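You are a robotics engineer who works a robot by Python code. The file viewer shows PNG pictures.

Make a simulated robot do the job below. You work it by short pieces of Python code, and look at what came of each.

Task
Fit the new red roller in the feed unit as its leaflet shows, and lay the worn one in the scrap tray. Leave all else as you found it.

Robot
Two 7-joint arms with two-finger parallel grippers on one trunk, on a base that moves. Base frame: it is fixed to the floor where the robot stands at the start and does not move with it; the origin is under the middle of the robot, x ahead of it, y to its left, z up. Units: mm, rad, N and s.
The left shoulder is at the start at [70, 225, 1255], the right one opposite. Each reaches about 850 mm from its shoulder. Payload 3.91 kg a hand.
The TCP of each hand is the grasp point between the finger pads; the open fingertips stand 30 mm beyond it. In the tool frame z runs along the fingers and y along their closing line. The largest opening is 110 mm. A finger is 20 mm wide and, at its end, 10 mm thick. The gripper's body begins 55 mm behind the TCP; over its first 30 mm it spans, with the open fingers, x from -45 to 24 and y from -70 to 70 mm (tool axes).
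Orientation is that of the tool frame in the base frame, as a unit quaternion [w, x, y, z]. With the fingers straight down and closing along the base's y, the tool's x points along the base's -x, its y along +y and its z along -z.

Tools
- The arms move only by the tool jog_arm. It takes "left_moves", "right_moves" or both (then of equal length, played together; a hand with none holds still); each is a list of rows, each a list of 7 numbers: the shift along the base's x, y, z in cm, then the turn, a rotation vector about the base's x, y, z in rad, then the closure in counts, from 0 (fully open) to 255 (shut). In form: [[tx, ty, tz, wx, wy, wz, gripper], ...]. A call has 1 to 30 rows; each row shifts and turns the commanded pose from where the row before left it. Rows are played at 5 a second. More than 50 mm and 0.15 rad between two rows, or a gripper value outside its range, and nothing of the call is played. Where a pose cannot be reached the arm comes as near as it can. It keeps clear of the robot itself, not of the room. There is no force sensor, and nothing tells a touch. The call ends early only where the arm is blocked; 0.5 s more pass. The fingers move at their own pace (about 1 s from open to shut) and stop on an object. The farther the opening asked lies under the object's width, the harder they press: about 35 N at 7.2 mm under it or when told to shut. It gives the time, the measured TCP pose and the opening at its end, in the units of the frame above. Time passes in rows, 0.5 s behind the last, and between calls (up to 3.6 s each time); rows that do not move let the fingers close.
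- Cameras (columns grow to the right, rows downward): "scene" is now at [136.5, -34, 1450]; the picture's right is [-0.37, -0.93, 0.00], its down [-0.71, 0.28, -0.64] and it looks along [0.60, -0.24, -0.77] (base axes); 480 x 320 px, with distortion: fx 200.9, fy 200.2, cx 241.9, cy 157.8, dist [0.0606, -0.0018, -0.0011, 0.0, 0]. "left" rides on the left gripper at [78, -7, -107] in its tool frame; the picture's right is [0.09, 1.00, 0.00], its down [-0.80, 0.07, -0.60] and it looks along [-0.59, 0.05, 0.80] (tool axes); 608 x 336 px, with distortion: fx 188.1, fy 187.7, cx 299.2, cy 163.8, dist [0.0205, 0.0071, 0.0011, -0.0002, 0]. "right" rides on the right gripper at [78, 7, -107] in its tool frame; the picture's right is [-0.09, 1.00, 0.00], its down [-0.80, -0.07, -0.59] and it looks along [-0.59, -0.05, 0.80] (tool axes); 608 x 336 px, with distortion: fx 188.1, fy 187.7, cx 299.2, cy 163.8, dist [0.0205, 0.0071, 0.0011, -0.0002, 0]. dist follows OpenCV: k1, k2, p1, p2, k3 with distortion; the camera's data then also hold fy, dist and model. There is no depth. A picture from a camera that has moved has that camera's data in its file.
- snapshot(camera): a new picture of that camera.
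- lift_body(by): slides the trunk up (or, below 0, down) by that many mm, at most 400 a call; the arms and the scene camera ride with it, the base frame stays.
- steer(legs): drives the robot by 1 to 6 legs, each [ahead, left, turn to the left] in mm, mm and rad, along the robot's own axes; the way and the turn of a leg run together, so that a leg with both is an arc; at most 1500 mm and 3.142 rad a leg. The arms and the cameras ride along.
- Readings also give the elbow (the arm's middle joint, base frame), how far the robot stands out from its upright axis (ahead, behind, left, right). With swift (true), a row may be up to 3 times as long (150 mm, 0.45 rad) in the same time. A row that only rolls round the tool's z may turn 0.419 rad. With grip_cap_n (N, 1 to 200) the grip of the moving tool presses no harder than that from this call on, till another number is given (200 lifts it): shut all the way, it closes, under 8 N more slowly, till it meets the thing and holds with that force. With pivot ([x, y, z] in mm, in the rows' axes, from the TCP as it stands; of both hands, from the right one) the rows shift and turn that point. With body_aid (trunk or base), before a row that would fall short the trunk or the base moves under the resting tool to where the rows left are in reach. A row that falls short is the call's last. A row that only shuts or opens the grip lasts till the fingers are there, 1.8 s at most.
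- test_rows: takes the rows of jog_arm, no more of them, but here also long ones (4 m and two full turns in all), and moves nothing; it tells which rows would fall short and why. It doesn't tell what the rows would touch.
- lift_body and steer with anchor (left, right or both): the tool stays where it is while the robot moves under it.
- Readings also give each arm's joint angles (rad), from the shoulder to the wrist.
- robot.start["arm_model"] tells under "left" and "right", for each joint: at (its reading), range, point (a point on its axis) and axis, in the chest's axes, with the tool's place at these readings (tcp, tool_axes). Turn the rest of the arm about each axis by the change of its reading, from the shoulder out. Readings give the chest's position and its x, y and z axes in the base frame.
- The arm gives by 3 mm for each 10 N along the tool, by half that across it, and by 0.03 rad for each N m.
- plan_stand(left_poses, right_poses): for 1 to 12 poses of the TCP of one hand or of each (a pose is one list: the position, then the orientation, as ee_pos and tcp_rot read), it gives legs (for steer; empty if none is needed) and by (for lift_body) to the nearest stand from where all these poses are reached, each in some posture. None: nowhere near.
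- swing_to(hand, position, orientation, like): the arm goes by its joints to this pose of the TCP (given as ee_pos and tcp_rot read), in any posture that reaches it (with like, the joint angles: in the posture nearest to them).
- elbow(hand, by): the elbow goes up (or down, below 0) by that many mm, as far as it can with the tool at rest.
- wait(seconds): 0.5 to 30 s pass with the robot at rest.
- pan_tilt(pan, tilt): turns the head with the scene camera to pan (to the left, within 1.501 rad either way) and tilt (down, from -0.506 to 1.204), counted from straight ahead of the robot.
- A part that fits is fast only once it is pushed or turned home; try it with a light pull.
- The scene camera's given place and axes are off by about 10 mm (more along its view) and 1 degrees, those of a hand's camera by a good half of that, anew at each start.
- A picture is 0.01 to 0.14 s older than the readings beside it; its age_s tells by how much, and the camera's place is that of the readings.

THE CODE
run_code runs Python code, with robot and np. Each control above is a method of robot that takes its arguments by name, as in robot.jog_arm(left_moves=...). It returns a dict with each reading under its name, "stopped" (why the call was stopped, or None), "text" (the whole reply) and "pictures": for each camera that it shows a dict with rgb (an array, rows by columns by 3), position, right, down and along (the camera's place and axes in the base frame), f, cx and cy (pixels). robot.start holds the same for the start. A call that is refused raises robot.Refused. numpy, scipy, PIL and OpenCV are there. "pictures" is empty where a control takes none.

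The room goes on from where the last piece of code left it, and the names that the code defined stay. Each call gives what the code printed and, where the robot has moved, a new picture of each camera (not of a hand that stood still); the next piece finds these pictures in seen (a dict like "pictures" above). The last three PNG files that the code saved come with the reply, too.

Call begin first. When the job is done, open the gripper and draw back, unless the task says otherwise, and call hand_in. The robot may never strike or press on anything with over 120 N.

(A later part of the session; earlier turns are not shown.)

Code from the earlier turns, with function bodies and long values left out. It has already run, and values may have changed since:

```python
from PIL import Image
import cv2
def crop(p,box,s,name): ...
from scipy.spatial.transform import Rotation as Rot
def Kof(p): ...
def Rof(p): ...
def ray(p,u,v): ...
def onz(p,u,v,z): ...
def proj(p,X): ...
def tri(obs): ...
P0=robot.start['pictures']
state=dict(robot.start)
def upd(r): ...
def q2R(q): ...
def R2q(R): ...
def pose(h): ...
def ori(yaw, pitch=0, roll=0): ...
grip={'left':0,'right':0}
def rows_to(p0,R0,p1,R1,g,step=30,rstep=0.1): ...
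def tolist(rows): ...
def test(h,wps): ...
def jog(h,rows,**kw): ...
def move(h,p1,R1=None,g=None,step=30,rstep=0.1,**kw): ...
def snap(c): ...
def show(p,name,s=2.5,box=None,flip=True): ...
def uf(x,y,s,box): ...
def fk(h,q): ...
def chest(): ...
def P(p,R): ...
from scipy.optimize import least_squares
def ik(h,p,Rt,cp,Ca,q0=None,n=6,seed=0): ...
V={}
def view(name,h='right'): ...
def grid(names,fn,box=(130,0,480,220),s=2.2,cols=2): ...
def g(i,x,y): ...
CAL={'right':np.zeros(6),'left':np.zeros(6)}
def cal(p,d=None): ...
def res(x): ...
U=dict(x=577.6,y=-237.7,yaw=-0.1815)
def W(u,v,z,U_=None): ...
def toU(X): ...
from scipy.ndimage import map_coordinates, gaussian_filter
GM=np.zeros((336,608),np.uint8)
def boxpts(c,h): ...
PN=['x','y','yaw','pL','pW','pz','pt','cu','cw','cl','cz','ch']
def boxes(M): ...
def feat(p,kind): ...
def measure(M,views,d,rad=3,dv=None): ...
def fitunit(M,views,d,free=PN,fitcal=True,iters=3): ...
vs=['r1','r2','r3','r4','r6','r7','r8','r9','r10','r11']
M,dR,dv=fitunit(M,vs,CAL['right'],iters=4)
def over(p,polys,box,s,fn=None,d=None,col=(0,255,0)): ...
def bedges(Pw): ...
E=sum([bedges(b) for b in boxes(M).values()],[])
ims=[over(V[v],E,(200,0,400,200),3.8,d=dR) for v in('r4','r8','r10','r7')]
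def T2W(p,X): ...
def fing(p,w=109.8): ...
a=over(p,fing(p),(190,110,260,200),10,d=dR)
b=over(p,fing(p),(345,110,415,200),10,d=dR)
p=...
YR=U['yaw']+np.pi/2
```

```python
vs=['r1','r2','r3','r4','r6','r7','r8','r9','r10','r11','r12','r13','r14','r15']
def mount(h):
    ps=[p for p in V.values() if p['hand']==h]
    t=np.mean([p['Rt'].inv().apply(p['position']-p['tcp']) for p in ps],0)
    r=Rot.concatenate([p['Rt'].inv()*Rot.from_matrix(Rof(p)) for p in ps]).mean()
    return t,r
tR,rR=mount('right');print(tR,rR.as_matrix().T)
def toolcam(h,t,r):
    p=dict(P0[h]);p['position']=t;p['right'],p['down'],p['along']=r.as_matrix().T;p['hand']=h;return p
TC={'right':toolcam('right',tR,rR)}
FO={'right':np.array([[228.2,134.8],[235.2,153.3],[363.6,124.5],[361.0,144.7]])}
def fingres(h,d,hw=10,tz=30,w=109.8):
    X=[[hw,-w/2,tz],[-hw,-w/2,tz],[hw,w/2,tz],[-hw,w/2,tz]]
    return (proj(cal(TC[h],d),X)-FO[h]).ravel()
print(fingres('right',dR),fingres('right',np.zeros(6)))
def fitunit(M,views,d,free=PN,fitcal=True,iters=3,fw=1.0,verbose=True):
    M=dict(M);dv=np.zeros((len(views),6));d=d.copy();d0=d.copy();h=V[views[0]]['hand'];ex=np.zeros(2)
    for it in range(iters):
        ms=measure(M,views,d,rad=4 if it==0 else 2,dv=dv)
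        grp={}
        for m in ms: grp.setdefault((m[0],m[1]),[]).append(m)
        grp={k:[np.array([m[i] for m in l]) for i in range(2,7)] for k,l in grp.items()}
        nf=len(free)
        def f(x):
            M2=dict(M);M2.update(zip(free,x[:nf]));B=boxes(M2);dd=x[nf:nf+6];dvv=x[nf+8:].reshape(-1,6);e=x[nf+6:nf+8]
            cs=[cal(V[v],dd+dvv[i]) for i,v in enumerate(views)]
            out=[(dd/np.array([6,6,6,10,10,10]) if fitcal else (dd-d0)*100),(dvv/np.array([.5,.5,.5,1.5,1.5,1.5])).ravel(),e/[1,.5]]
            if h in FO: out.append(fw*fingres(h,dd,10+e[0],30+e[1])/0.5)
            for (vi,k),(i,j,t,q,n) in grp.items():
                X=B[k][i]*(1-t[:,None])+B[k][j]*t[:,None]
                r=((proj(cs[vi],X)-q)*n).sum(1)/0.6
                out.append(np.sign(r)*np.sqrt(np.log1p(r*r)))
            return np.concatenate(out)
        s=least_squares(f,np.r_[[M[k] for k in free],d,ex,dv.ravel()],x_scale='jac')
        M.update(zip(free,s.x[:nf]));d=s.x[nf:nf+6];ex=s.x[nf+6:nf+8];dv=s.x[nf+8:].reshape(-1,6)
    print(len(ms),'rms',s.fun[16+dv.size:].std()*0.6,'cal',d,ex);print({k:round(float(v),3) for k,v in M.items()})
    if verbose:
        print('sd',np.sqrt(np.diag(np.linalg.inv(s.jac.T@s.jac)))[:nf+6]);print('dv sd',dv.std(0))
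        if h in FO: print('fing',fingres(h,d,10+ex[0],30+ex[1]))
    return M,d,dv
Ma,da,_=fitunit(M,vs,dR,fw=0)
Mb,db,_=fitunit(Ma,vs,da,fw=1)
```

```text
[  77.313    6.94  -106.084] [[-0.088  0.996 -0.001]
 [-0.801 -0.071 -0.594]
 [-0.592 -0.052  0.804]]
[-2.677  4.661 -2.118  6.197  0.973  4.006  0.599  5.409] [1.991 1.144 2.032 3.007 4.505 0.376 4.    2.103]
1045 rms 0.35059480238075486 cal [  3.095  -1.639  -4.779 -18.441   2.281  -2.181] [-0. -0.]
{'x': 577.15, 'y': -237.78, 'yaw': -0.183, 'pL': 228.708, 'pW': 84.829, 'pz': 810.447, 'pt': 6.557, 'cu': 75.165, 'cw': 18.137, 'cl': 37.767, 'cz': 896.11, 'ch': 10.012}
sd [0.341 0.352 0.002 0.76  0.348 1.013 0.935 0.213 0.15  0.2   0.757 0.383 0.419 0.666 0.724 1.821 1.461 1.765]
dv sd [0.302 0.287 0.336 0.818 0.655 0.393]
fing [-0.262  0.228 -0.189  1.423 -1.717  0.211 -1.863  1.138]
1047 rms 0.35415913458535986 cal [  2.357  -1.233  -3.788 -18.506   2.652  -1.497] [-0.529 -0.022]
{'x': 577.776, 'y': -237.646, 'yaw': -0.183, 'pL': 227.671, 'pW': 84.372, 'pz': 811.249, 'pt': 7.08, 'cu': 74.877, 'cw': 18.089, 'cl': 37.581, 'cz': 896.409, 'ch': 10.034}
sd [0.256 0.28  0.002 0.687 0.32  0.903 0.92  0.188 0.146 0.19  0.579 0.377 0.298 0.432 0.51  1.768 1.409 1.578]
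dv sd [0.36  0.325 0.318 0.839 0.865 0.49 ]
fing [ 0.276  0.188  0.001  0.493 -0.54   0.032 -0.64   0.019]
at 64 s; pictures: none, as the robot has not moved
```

```python
M=Mb;CAL['right']=db;U.update(x=577.5,y=-237.7,yaw=-0.183);YR=U['yaw']+np.pi/2
def C(v): return cal(V[v])
def g38(x,y): return (200+(x%760)/3.8-.5,(y%760)/3.8-.5)
def g25(x,y): return (150+(x%750)/2.5-.5,(y%500)/2.5-.5)
for n,o in dict(low=[(C('r11'),*g38(1145,1337)),(C('r10'),*g38(360,1086)),(C('r1'),*uf(752,396,4,(130,0,480,220)))],up=[(C('r11'),*g38(1150,1413)),(C('r10'),*g38(360,1114)),(C('r1'),*uf(753,363,4,(130,0,480,220)))]).items():
    X,e=tri(o);print(n,toU(X),e)
def circ(u,z,r,v=0,Wf=None): 
    Wf=Wf or W
    return np.array([Wf(u,v+r*np.cos(a),z+r*np.sin(a)) for a in np.linspace(0,2*np.pi,33)])
def cyl(u0,u1,z,r,Wf=None): return [circ(u0,z,r,Wf=Wf),circ(u1,z,r,Wf=Wf)]
E=sum([bedges(b) for b in boxes(M).values()],[])+cyl(-65,65,840,15)+cyl(-65,65,867,12)
over(V['r15'],E,(180,0,420,170),6.5,'a.png')
a=over(V['r11'],[],(260,110,350,200),9);b=over(V['r10'],[],(260,60,350,150),9)
Image.fromarray(np.hstack([a,b])).save('b.png')
```

```text
low [-95.582  -0.162 833.798] [0.3, 0.5, 0.2]
up [-95.711  -0.597 861.188] [0.3, 0.6, 0.4]
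at 64 s; pictures: a.png, b.png
```

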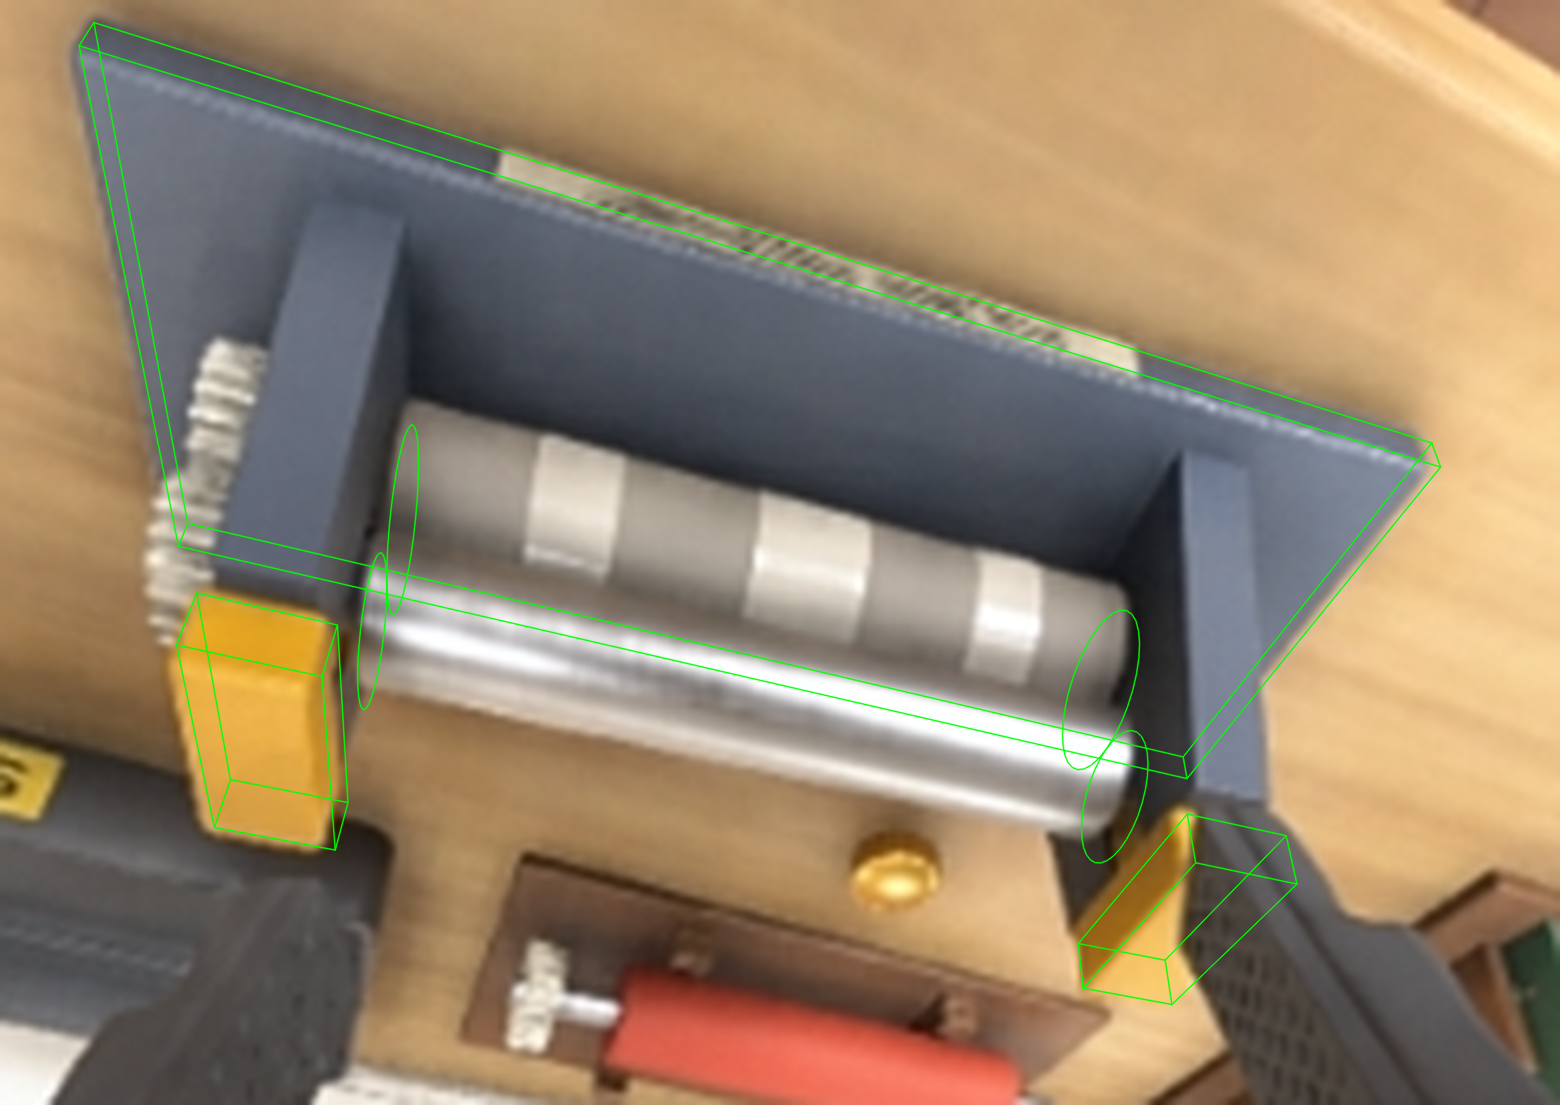

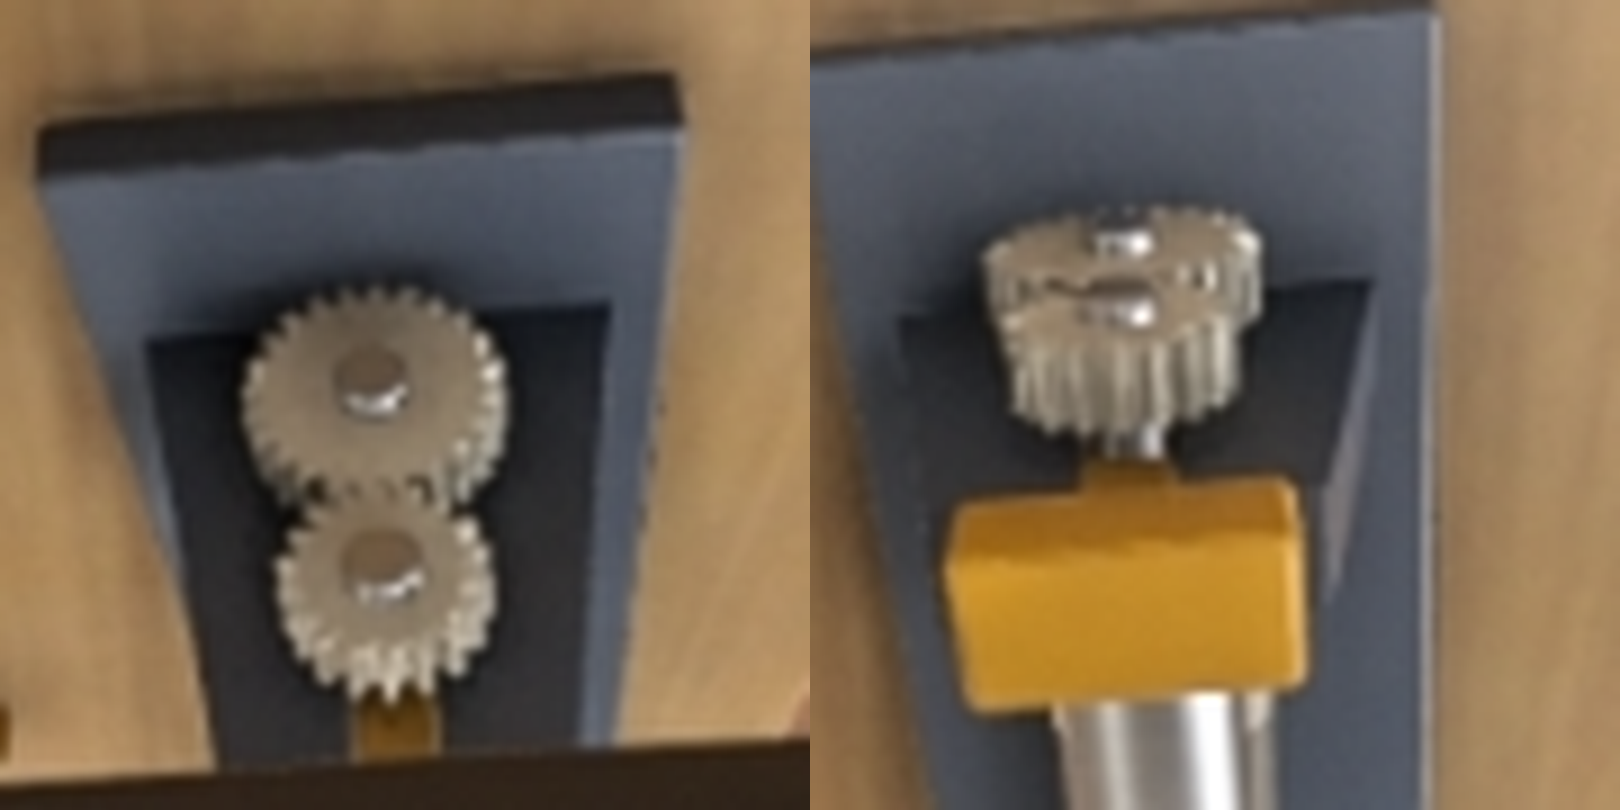

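```python
MT={'right':(tR,rR)}
def campose(p):
    t,r=MT[p['hand']];Rm=Rot.from_matrix(Rof(p))*r.inv();return np.array(p['position'])-Rm.apply(t),Rm
move('right',W(-75,0,960),ori(YR),g=110)
p=view('t');c0,R0=campose(p);t0=p['tcp'];acc=np.zeros(3)
for d in [(0,0,-5),(3,0,0),(0,3,0),(-3,0,0),(0,-3,0),(0,0,-5),(0,0,0),(0,0,5)]:
    jog('right',[[*(np.array(d)/10),0,0,0,110]]);acc+=d
    p=view('t');c,Rm=campose(p)
    print(d,'tcp',p['tcp']-t0-acc,'cam',c-c0-acc,(p['Rt']*ori(YR).inv()).as_rotvec(),(Rm*ori(YR).inv()).as_rotvec(),state['right_grip_width'])
over(p,fing(p,state['right_grip_width'])+E,(220,60,380,200),7,'a.png')
```

```text
right at [ 565.1 -310.1  960. ] err [1.249 1.348 0.   ] roterr [-0.002 -0.001 -0.001] w 62.7
(0, 0, -5) tcp [-1.4 -0.9  0.6] cam [-1.313 -2.184  0.619] [ 0.     0.    -0.001] [-0.002 -0.001 -0.001] 62.7
(3, 0, 0) tcp [-0.4  0.2  0.9] cam [-2.297  0.187  2.002] [ 0.     0.    -0.001] [-0.001  0.    -0.001] 62.7
(0, 3, 0) tcp [-1.  -0.6  1.1] cam [-0.811 -2.079  1.972] [ 0.     0.    -0.001] [-0.001 -0.    -0.001] 62.7
(-3, 0, 0) tcp [-1.6 -1.8  0.5] cam [-0.702 -2.865  0.515] [-0.002 -0.001 -0.001] [-0.    -0.003 -0.001] 62.7
(0, -3, 0) tcp [-1.9  0.3  0.2] cam [-2.178 -1.5    1.255] [-0.002 -0.001 -0.001] [-0.    -0.001 -0.002] 62.7
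(0, 0, -5) tcp [-1.3 -0.6  1.7] cam [-0.028 -0.89   1.652] [-0.002 -0.001 -0.001] [-0.    -0.001 -0.001] 62.7
(0, 0, 0) tcp [-1.7 -0.6  1.7] cam [-0.393 -0.914  1.742] [-0.002 -0.001 -0.001] [-0.001 -0.001 -0.002] 62.7
(0, 0, 5) tcp [-0.2 -0.8 -0.7] cam [-0.388 -1.132  0.191] [ 0.     0.    -0.004] [-0.001  0.001 -0.001] 62.7
at 70 s; pictures: scene, right, a.png
```

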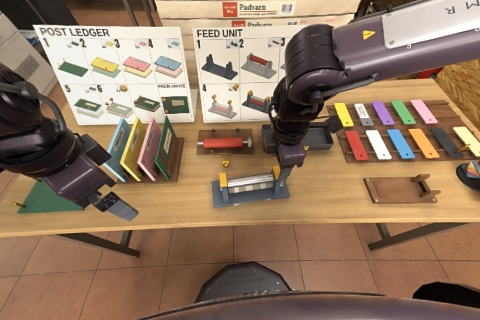

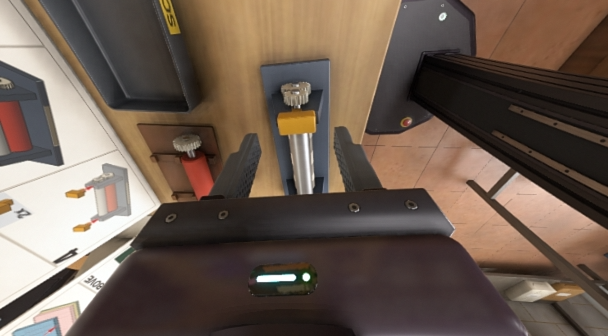

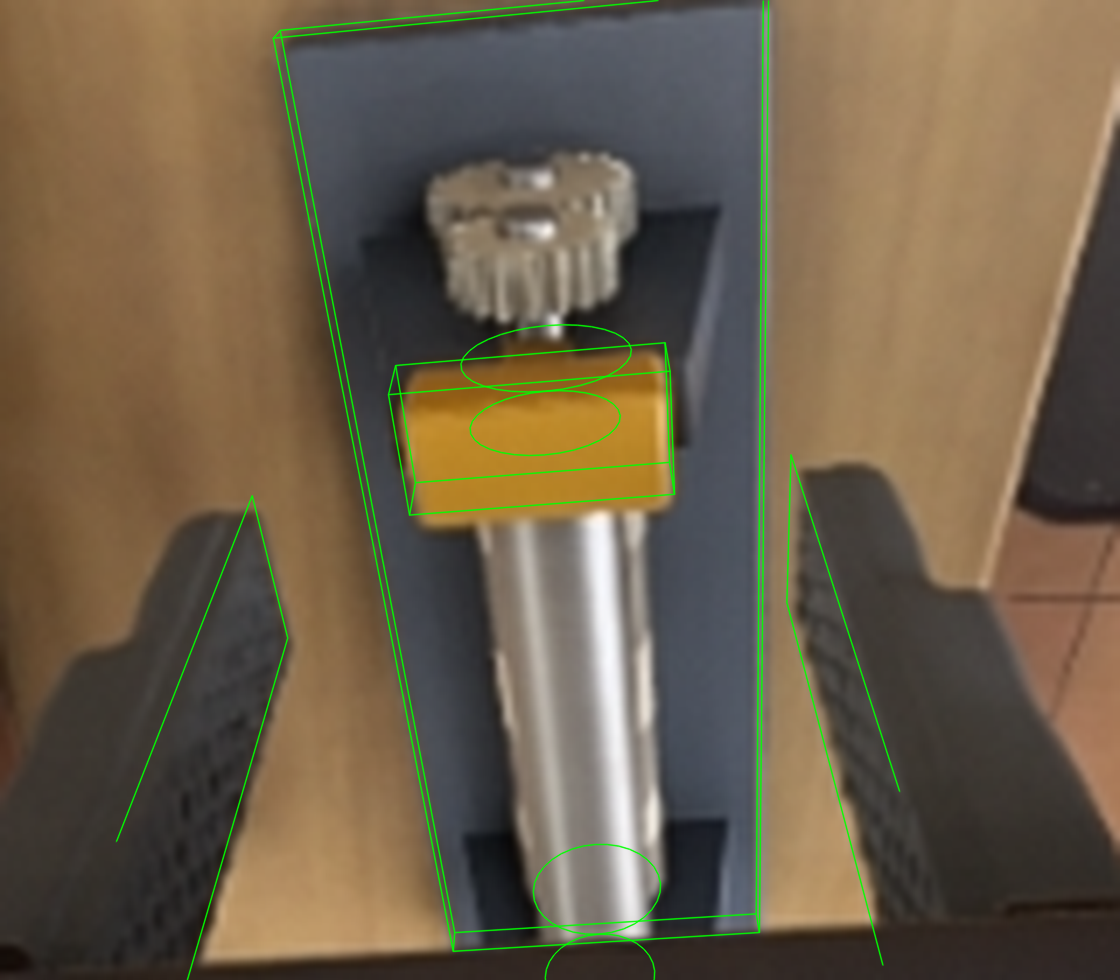

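```python
cmd={'right':[ (t0+np.array([-1.05,-0.52,0.67])+c0+np.array([-0.9,-1.15,1.1]))/2+acc, Rot.from_rotvec([-0.001,-0.001,-0.001])*ori(YR)],'left':list(pose('left'))}
print(toU(cmd['right'][0]))
def go(h,p1,R1=None,g=None,step=30,rstep=0.1,quiet=False,**kw):
    p,Rr=cmd[h]
    if R1 is None: R1=Rr
    if g is not None: grip[h]=g
    p1=np.array(p1,float)
    r=jog(h,rows_to(p,Rr,p1,R1,grip[h],step,rstep),**kw)
    pm,Rm=pose(h);e=pm-p1;er=(Rm*R1.inv()).as_rotvec()
    cmd[h]=[p1,R1]
    bad=r.get('stopped') or 'short' in r['text'] or np.linalg.norm(e)>8
    if not quiet or bad: print(h,'U',toU(pm).round(1),'err',(toU(pm)-toU(p1)).round(1),'rot',er,'w',state[h+'_grip_width'])
    if bad:
        print(r['text']); cmd[h]=[pm,Rm]; raise RuntimeError('move not as planned')
    return r
def setgrip(h,g,cap=None):
    grip[h]=g;kw={} if cap is None else {'grip_cap_n':cap}
    r=jog(h,[[0,0,0,0,0,0,g]]*2,**kw);print(h,'width',state[h+'_grip_width'],'U',toU(pose(h)[0]).round(1),'cmd',toU(cmd[h][0]).round(1));return r
def atpose(p,tp,Rt):
    t,r=MT[p['hand']];q=dict(p);q['position']=tp+Rt.apply(t);q['right'],q['down'],q['along']=(Rt*r).as_matrix().T;q['tcp'],q['Rt']=tp,Rt;return q
def cview(name,h='right'):
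    p=view(name,h);V[name+'_raw']=p;q=atpose(p,*cmd[h]);V[name]=q;return q
USE=['plate','cR','cL']
def locate(name,use=None,verbose=True):
    use=use or USE;p=V[name];h=p['hand'];x=np.zeros(6);B=boxes(M)
    def mk(x): return atpose(p,p['tcp']+x[:3],Rot.from_rotvec(x[3:]/1000)*p['Rt'])
    for it in range(3):
        V['_']=mk(x);ms=[m for m in measure(M,['_'],CAL[h],rad=4 if it==0 else 2) if m[1] in use]
        X=np.array([B[m[1]][m[2]]*(1-m[4])+B[m[1]][m[3]]*m[4] for m in ms]);q=np.array([m[5] for m in ms]);n=np.array([m[6] for m in ms])
        def f(x):
            r=((proj(cal(mk(x)),X)-q)*n).sum(1)/0.6
            return np.r_[x/np.array([2,2,1,2,2,3]),np.sign(r)*np.sqrt(np.log1p(r*r))]
        s=least_squares(f,x);x=s.x
    V[name+'_fit']=mk(x)
    du=toU(p['tcp']+x[:3])-toU(p['tcp'])
    if verbose: print(name,'vision says TCP at U',toU(p['tcp']+x[:3]).round(2),'delta',du.round(2),'rot',x[3:].round(1),len(ms),'rms %.2f'%(s.fun[6:].std()*.6))
    return du
go('right',W(-75,0,930),ori(YR),step=15)
p=cview('c1');locate('c1')
go('right',W(-75,0,918),ori(YR),step=6)
p=cview('c2');locate('c2')
E=sum([bedges(b) for b in boxes(M).values()],[])
over(V['c2_fit'],fing(V['c2_fit'],state['right_grip_width'])+E,(220,60,380,200),7,'a.png')
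```

```text
[-73.542  -0.089 955.809]
right U [-77.    0.  930.7] err [-2.   0.   0.7] rot [ 0.     0.    -0.001] w 62.7
c1 vision says TCP at U [-77.5    0.33 930.51] delta [-2.5   0.33  0.51] rot [-0.7 -0.2  0.1] 77 rms 0.27
right U [-77.2  -0.8 917.4] err [-2.2 -0.8 -0.6] rot [ 0.     0.    -0.001] w 62.7
c2 vision says TCP at U [-77.38   0.53 918.08] delta [-2.38  0.53  0.08] rot [-1.1  0.6  0.2] 79 rms 0.32
at 72 s; pictures: scene, right, a.png
```

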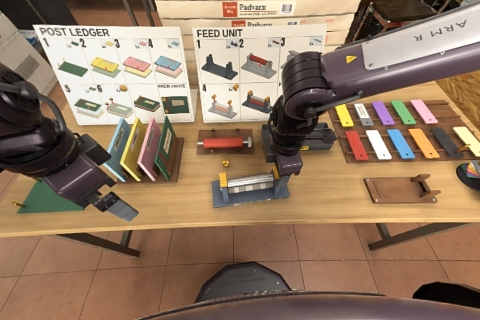

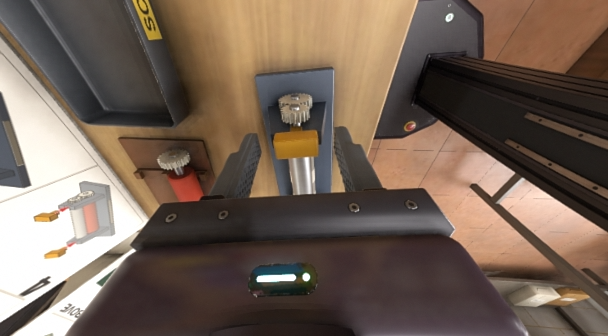

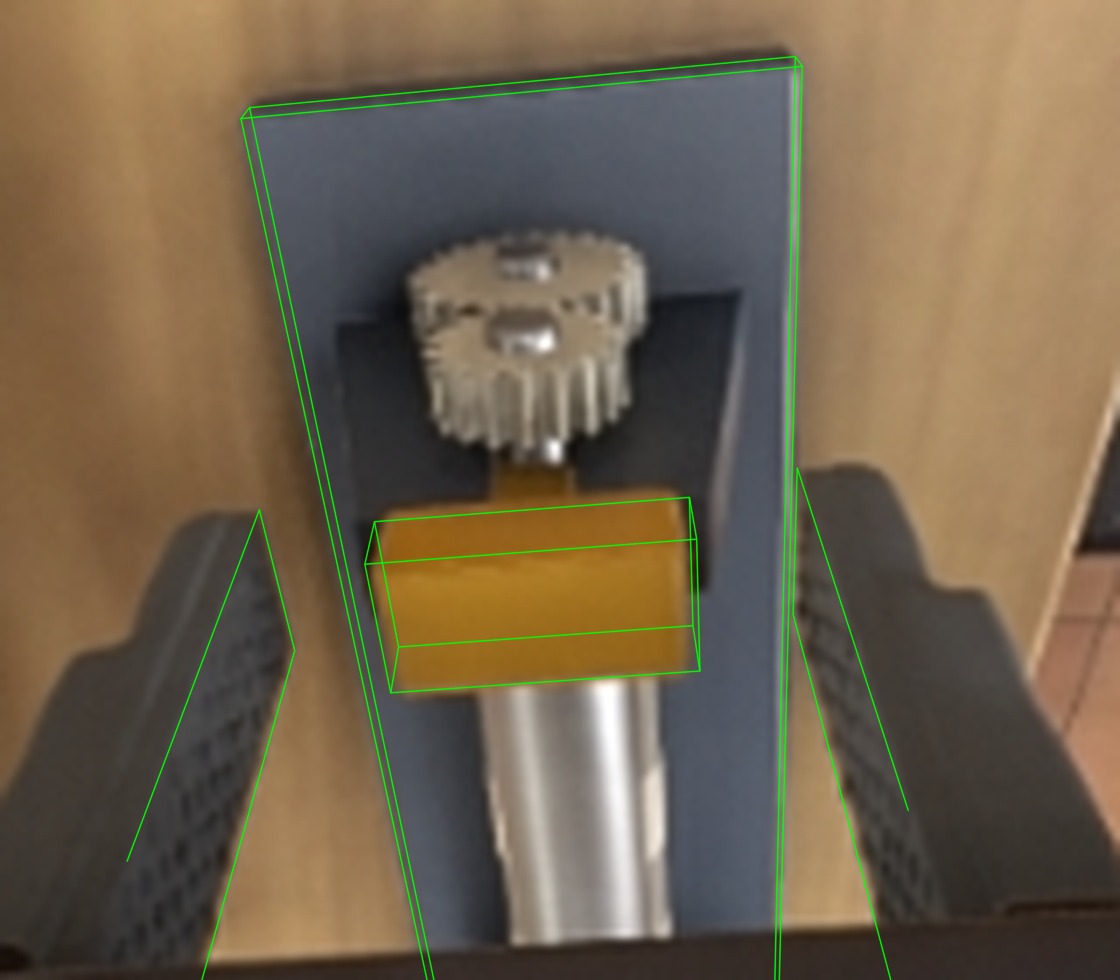

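```python
def fix(h,du): 
    cmd[h][0]=W(*(toU(cmd[h][0])+du))
fix('right',np.array([-2.3,0.3,0.1]))
go('right',W(-75,0,916),ori(YR),step=3)
p=cview('c3');du=locate('c3')
setgrip('right',255,cap=30)
p=cview('c4');du=locate('c4',['plate'])
over(V['c4_fit'],fing(V['c4_fit'],state['right_grip_width'])+E,(220,60,380,200),7,'a.png')
```

```text
right U [-74.9   0.8 913.9] err [ 0.1  0.8 -2.1] rot [ 0.     0.    -0.001] w 62.7
c3 vision says TCP at U [-74.09   0.69 915.22] delta [ 0.91  0.69 -0.78] rot [-0.5 -0.1 -0.2] 80 rms 0.33
right width 34.9 U [-73.9   0.8 915.5] cmd [-75.   0. 916.]
c4 vision says TCP at U [-74.4    0.58 915.71] delta [ 0.6   0.58 -0.29] rot [ 0.  -0.  -0.7] 31 rms 0.11
at 75 s; pictures: scene, right, a.png
```

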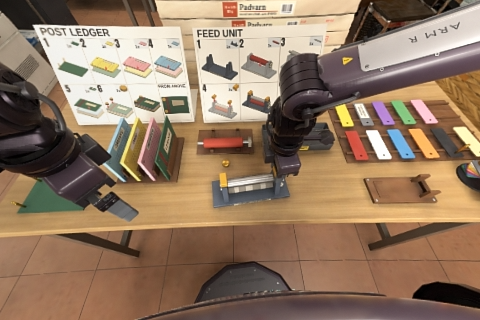

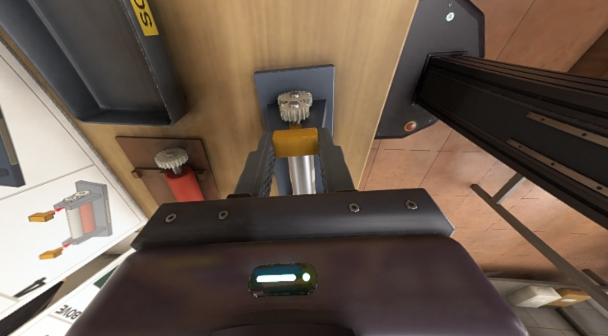

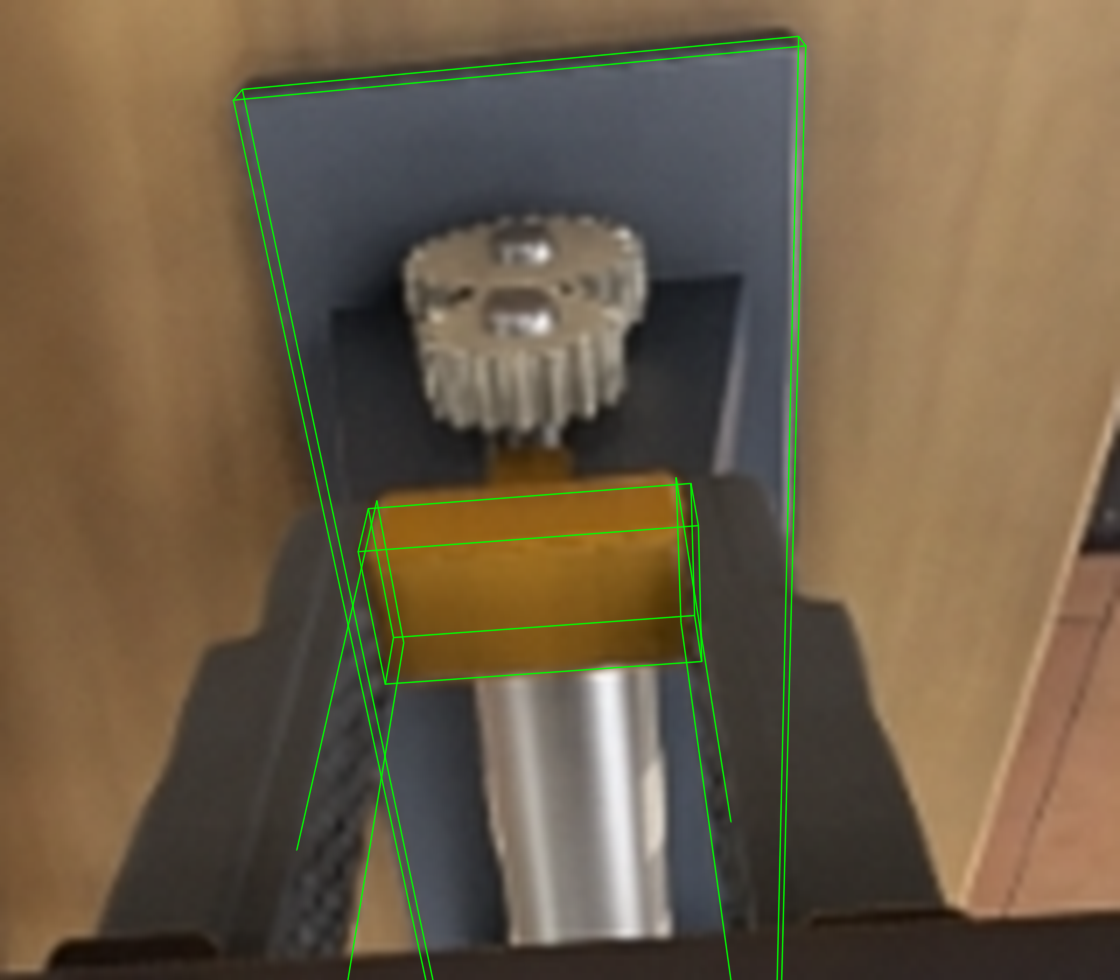

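```python
go('right',W(-75,0,924),ori(YR),step=2)
p=cview('c5');du=locate('c5',['plate'])
over(V['c5'],E,(220,60,380,200),7,'a.png')
```

```text
right U [-72.7   1.1 921.9] err [ 2.3  1.1 -2.1] rot [-0.002 -0.001 -0.001] w 34.9
c5 vision says TCP at U [-73.76   0.83 923.32] delta [ 1.24  0.83 -0.68] rot [ 0.2 -0.1 -0.7] 32 rms 0.15
at 76 s; pictures: scene, right, a.png
```

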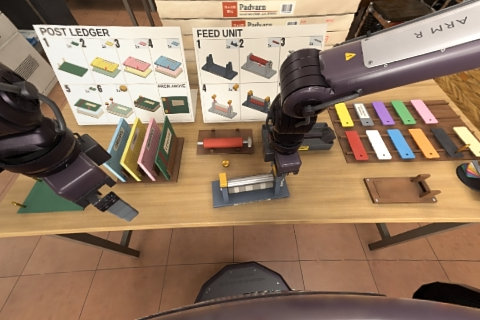

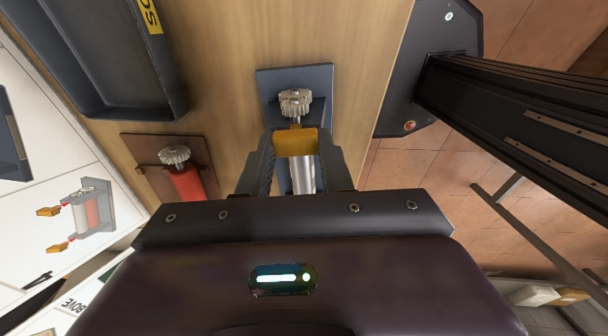

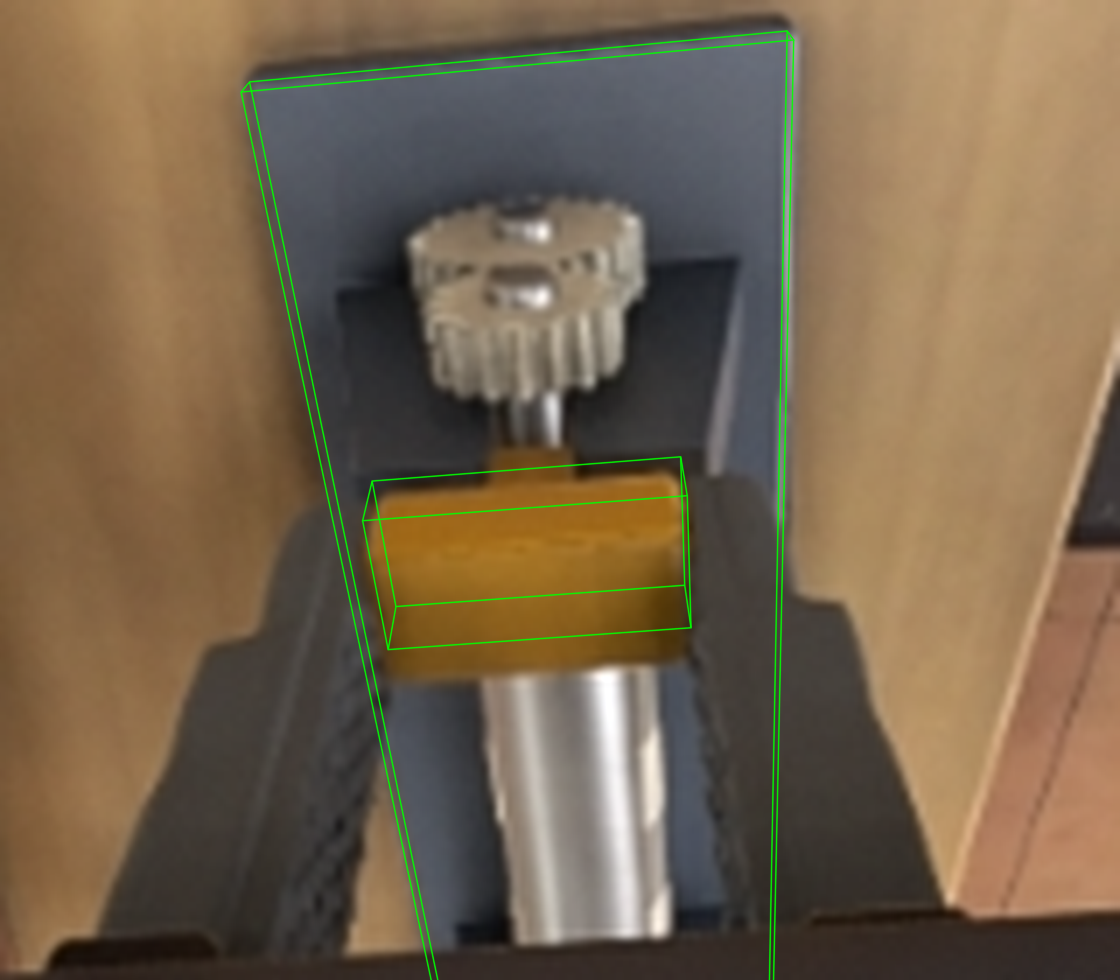

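```python
fix('right',np.array([1.0,0.3,-0.5]))
go('right',W(-74.5,0.3,950),ori(YR),step=5)
go('right',W(-74.5,0.3,975),ori(YR),step=15)
p=cview('c6');du=locate('c6',['plate'])
over(V['c6'],[],(220,20,380,200),6,'a.png')
s=snap('scene');uv=proj(s,W(-75,0,945))[0];print(uv)
crop(s,(int(uv[0])-40,int(uv[1])-30,int(uv[0])+40,int(uv[1])+50),10,'b.png')
```

```text
right U [-75.5  -0.4 950.3] err [-1.  -0.7  0.3] rot [-0.004 -0.001  0.   ] w 34.9
right U [-75.   -1.1 974.9] err [-0.5 -1.4 -0.1] rot [-0.004 -0.001  0.   ] w 34.9
c6 vision says TCP at U [-74.86  -0.22 975.27] delta [-0.36 -0.52  0.27] rot [ 0.2 -0.  -1. ] 38 rms 0.15
[275.928 159.153]
at 78 s; pictures: scene, right, a.png, b.png
```

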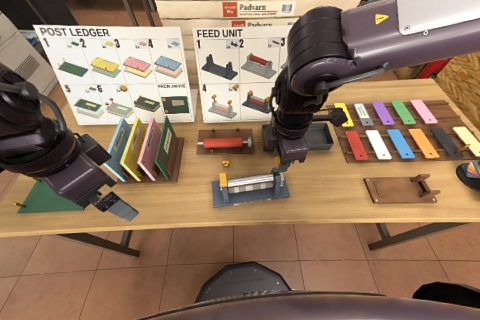

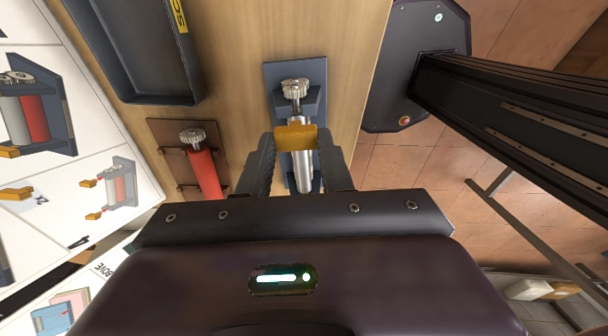

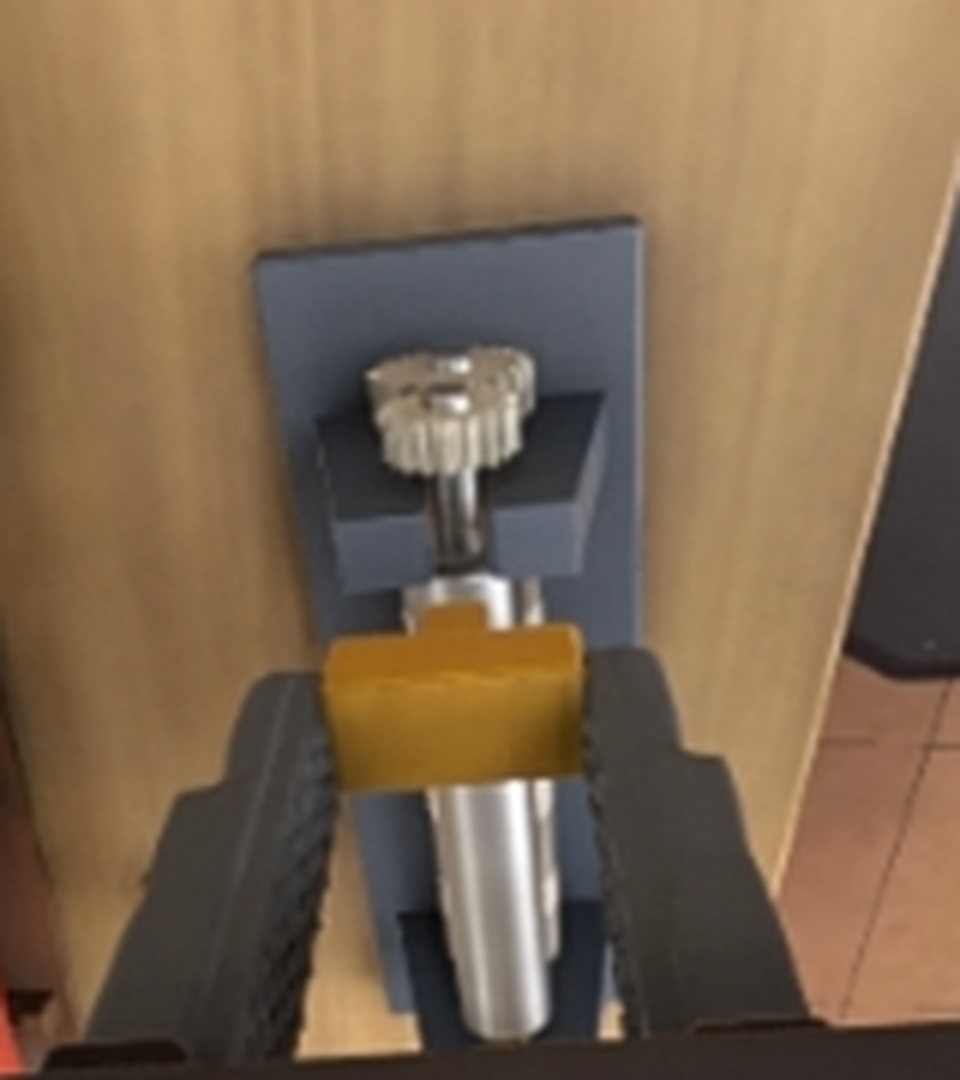

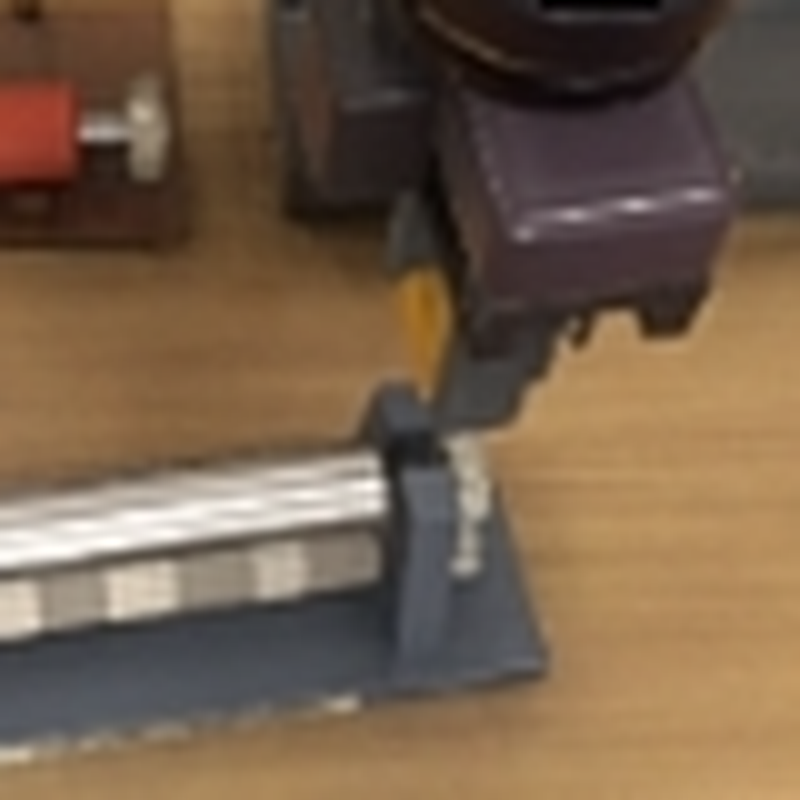

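```python
YL=U['yaw']-np.pi/2
go('right',W(-90,0,1005),ori(YR),step=15)
cmd['left']=list(pose('left'))
test('left',[(W(140,-10,1050),ori(YL,0.3)),(W(10,-10,995),ori(YL,0.85))])
```

```text
right U [ -90.2   -1.5 1005. ] err [-0.2 -1.5  0. ] rot [-0.002 -0.001  0.   ] w 34.9
every row is in reach
at 79 s; pictures: scene, right
```

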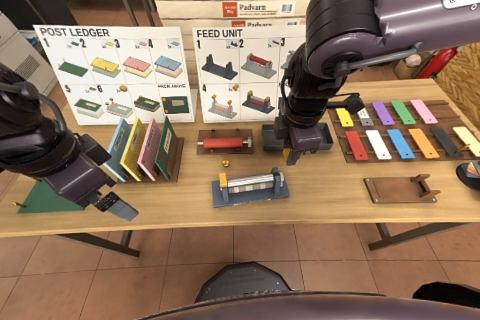

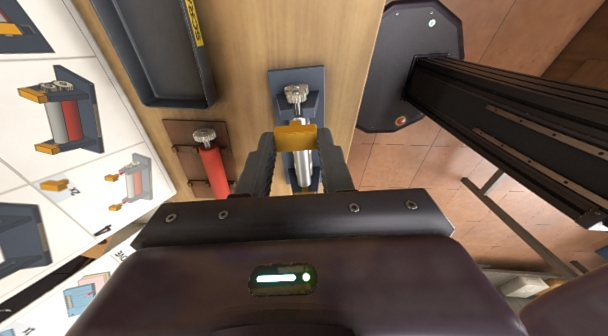

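```python
go('left',W(140,-10,1050),ori(YL,0.3)); view('l1','left')
go('left',W(10,-10,1000),ori(YL,0.85)); p=view('l2','left')
uv=proj(p,W(-90,0,975))[0];print(uv)
show(p,'a.png',10,(int(uv[0])-50,int(uv[1])-45,int(uv[0])+50,int(uv[1])+35))
```

```text
left U [ 141.2   -9.8 1050.4] err [1.2 0.2 0.4] rot [-0.005  0.001 -0.005] w 110.1
left U [   9.6   -9.2 1002.4] err [-0.4  0.8  2.4] rot [-0.001 -0.004 -0.   ] w 110.1
[303.731 149.02 ]
at 84 s; pictures: scene, left, a.png
```

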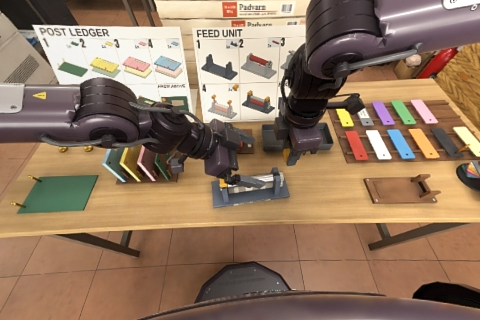

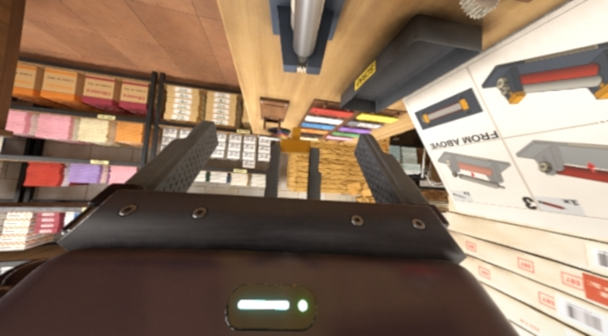

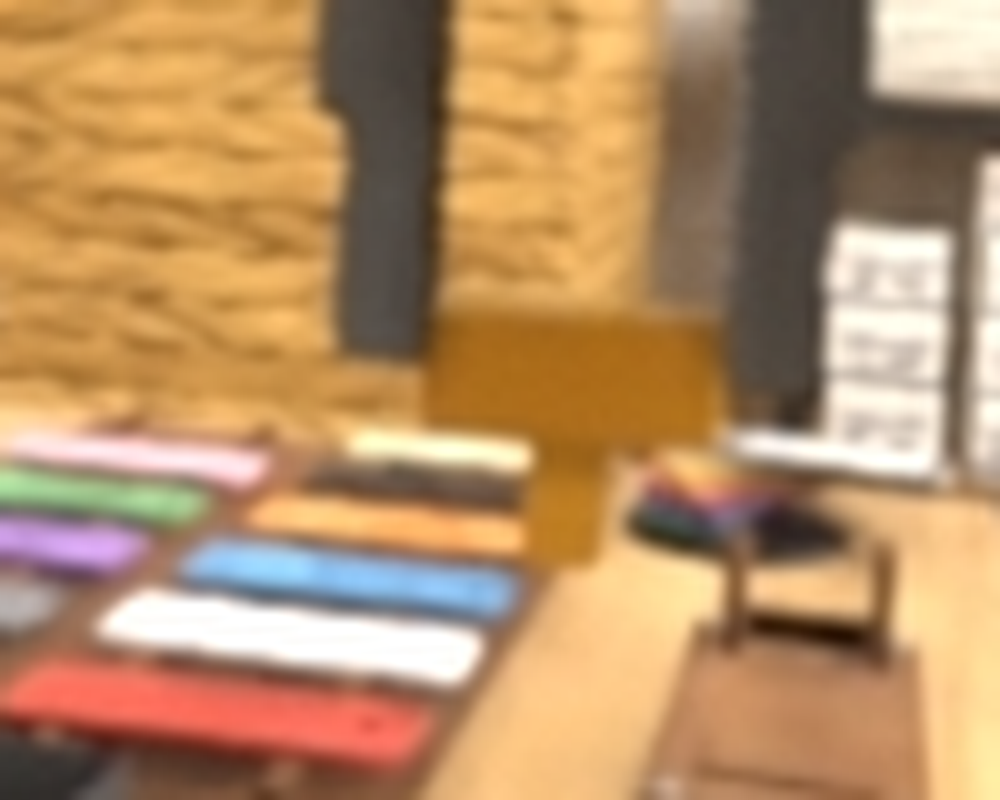

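```python
cview('c7')
grid(['c4','c5','c6','c7'],'a.png',box=(255,100,335,170),s=9)
print(state['right_grip_width'])
```

```text
34.9
at 84 s; pictures: a.png
```

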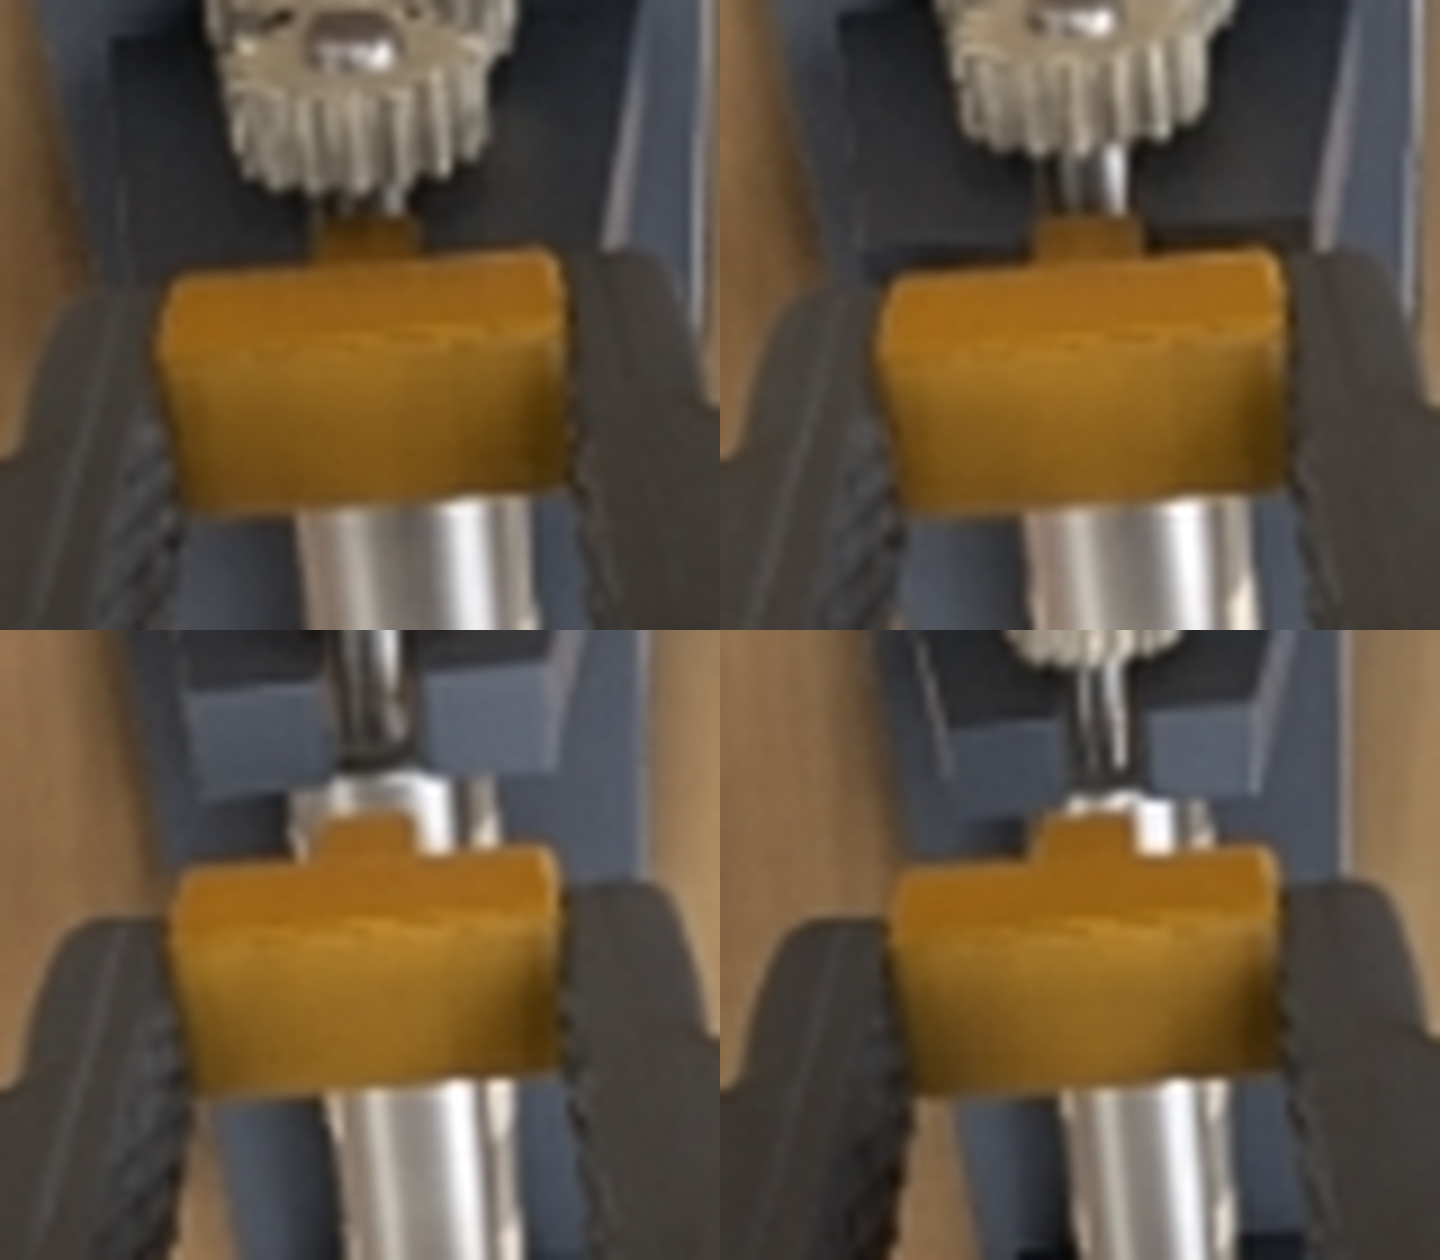

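```python
def ortho(p,u0,u1,v0,v1,z,res=1.0,Wf=None):
    Wf=Wf or W
    us=np.arange(u1,u0,-res);vs_=np.arange(v1,v0,-res)
    uu,vv=np.meshgrid(us,vs_);X=Wf(uu.ravel(),vv.ravel(),np.full(uu.size,float(z))).T
    q=proj(p,X).reshape(*uu.shape,2).astype(np.float32)
    im=cv2.remap(p['rgb'],q[...,0],q[...,1],cv2.INTER_CUBIC)
    ok=(q[...,0]>1)&(q[...,0]<606)&(q[...,1]>1)&(q[...,1]<334)
    ok&=GM[np.clip(q[...,1],0,335).astype(int),np.clip(q[...,0],0,607).astype(int)]==0
    return im,ok
def sweep(a,b,reg,zs):
    out=[]
    for z in zs:
        (A,oa),(B,ob)=ortho(C(a),*reg,z),ortho(C(b),*reg,z);ok=cv2.erode((oa&ob).astype(np.uint8),np.ones((9,9)))>0
        hp=lambda I:(lambda g:gaussian_filter(g,1.2)-gaussian_filter(g,5))(I.astype(float).mean(2))
        A,B=hp(A)[ok],hp(B)[ok];out.append((A*B).sum()/np.sqrt((A*A).sum()*(B*B).sum()+1e-9))
    return zs[int(np.argmax(out))],round(max(out),2),int(ok.sum())
zs=np.arange(790,815,0.5)
for a,b in [('r12','r13'),('r11','r12'),('r11','r13'),('r11','r6'),('r7','r12'),('r13','r7'),('r11','r7'),('r11','r4'),('r10','r4'),('r11','r1'),('r11','r10')]:
    print(a,b,sweep(a,b,(-230,-130,-45,85),zs))
im,_=ortho(C('r1'),-330,50,-120,260,802,0.5);Image.fromarray(im).save('a.png')
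```

```text
r12 r13 (np.float64(805.0), np.float64(0.33), 1657)
r11 r12 (np.float64(800.0), np.float64(0.2), 3481)
r11 r13 (np.float64(809.5), np.float64(0.33), 1657)
r11 r6 (np.float64(800.5), np.float64(0.55), 7567)
r7 r12 (np.float64(800.5), np.float64(0.37), 1375)
r13 r7 (np.float64(803.5), np.float64(0.32), 552)
r11 r7 (np.float64(812.0), np.float64(0.28), 1788)
r11 r4 (np.float64(801.5), np.float64(0.49), 11458)
r10 r4 (np.float64(803.0), np.float64(0.4), 3444)
r11 r1 (np.float64(814.5), np.float64(0.48), 12608)
r11 r10 (np.float64(796.5), np.float64(0.27), 4482)
at 84 s; pictures: a.png
```

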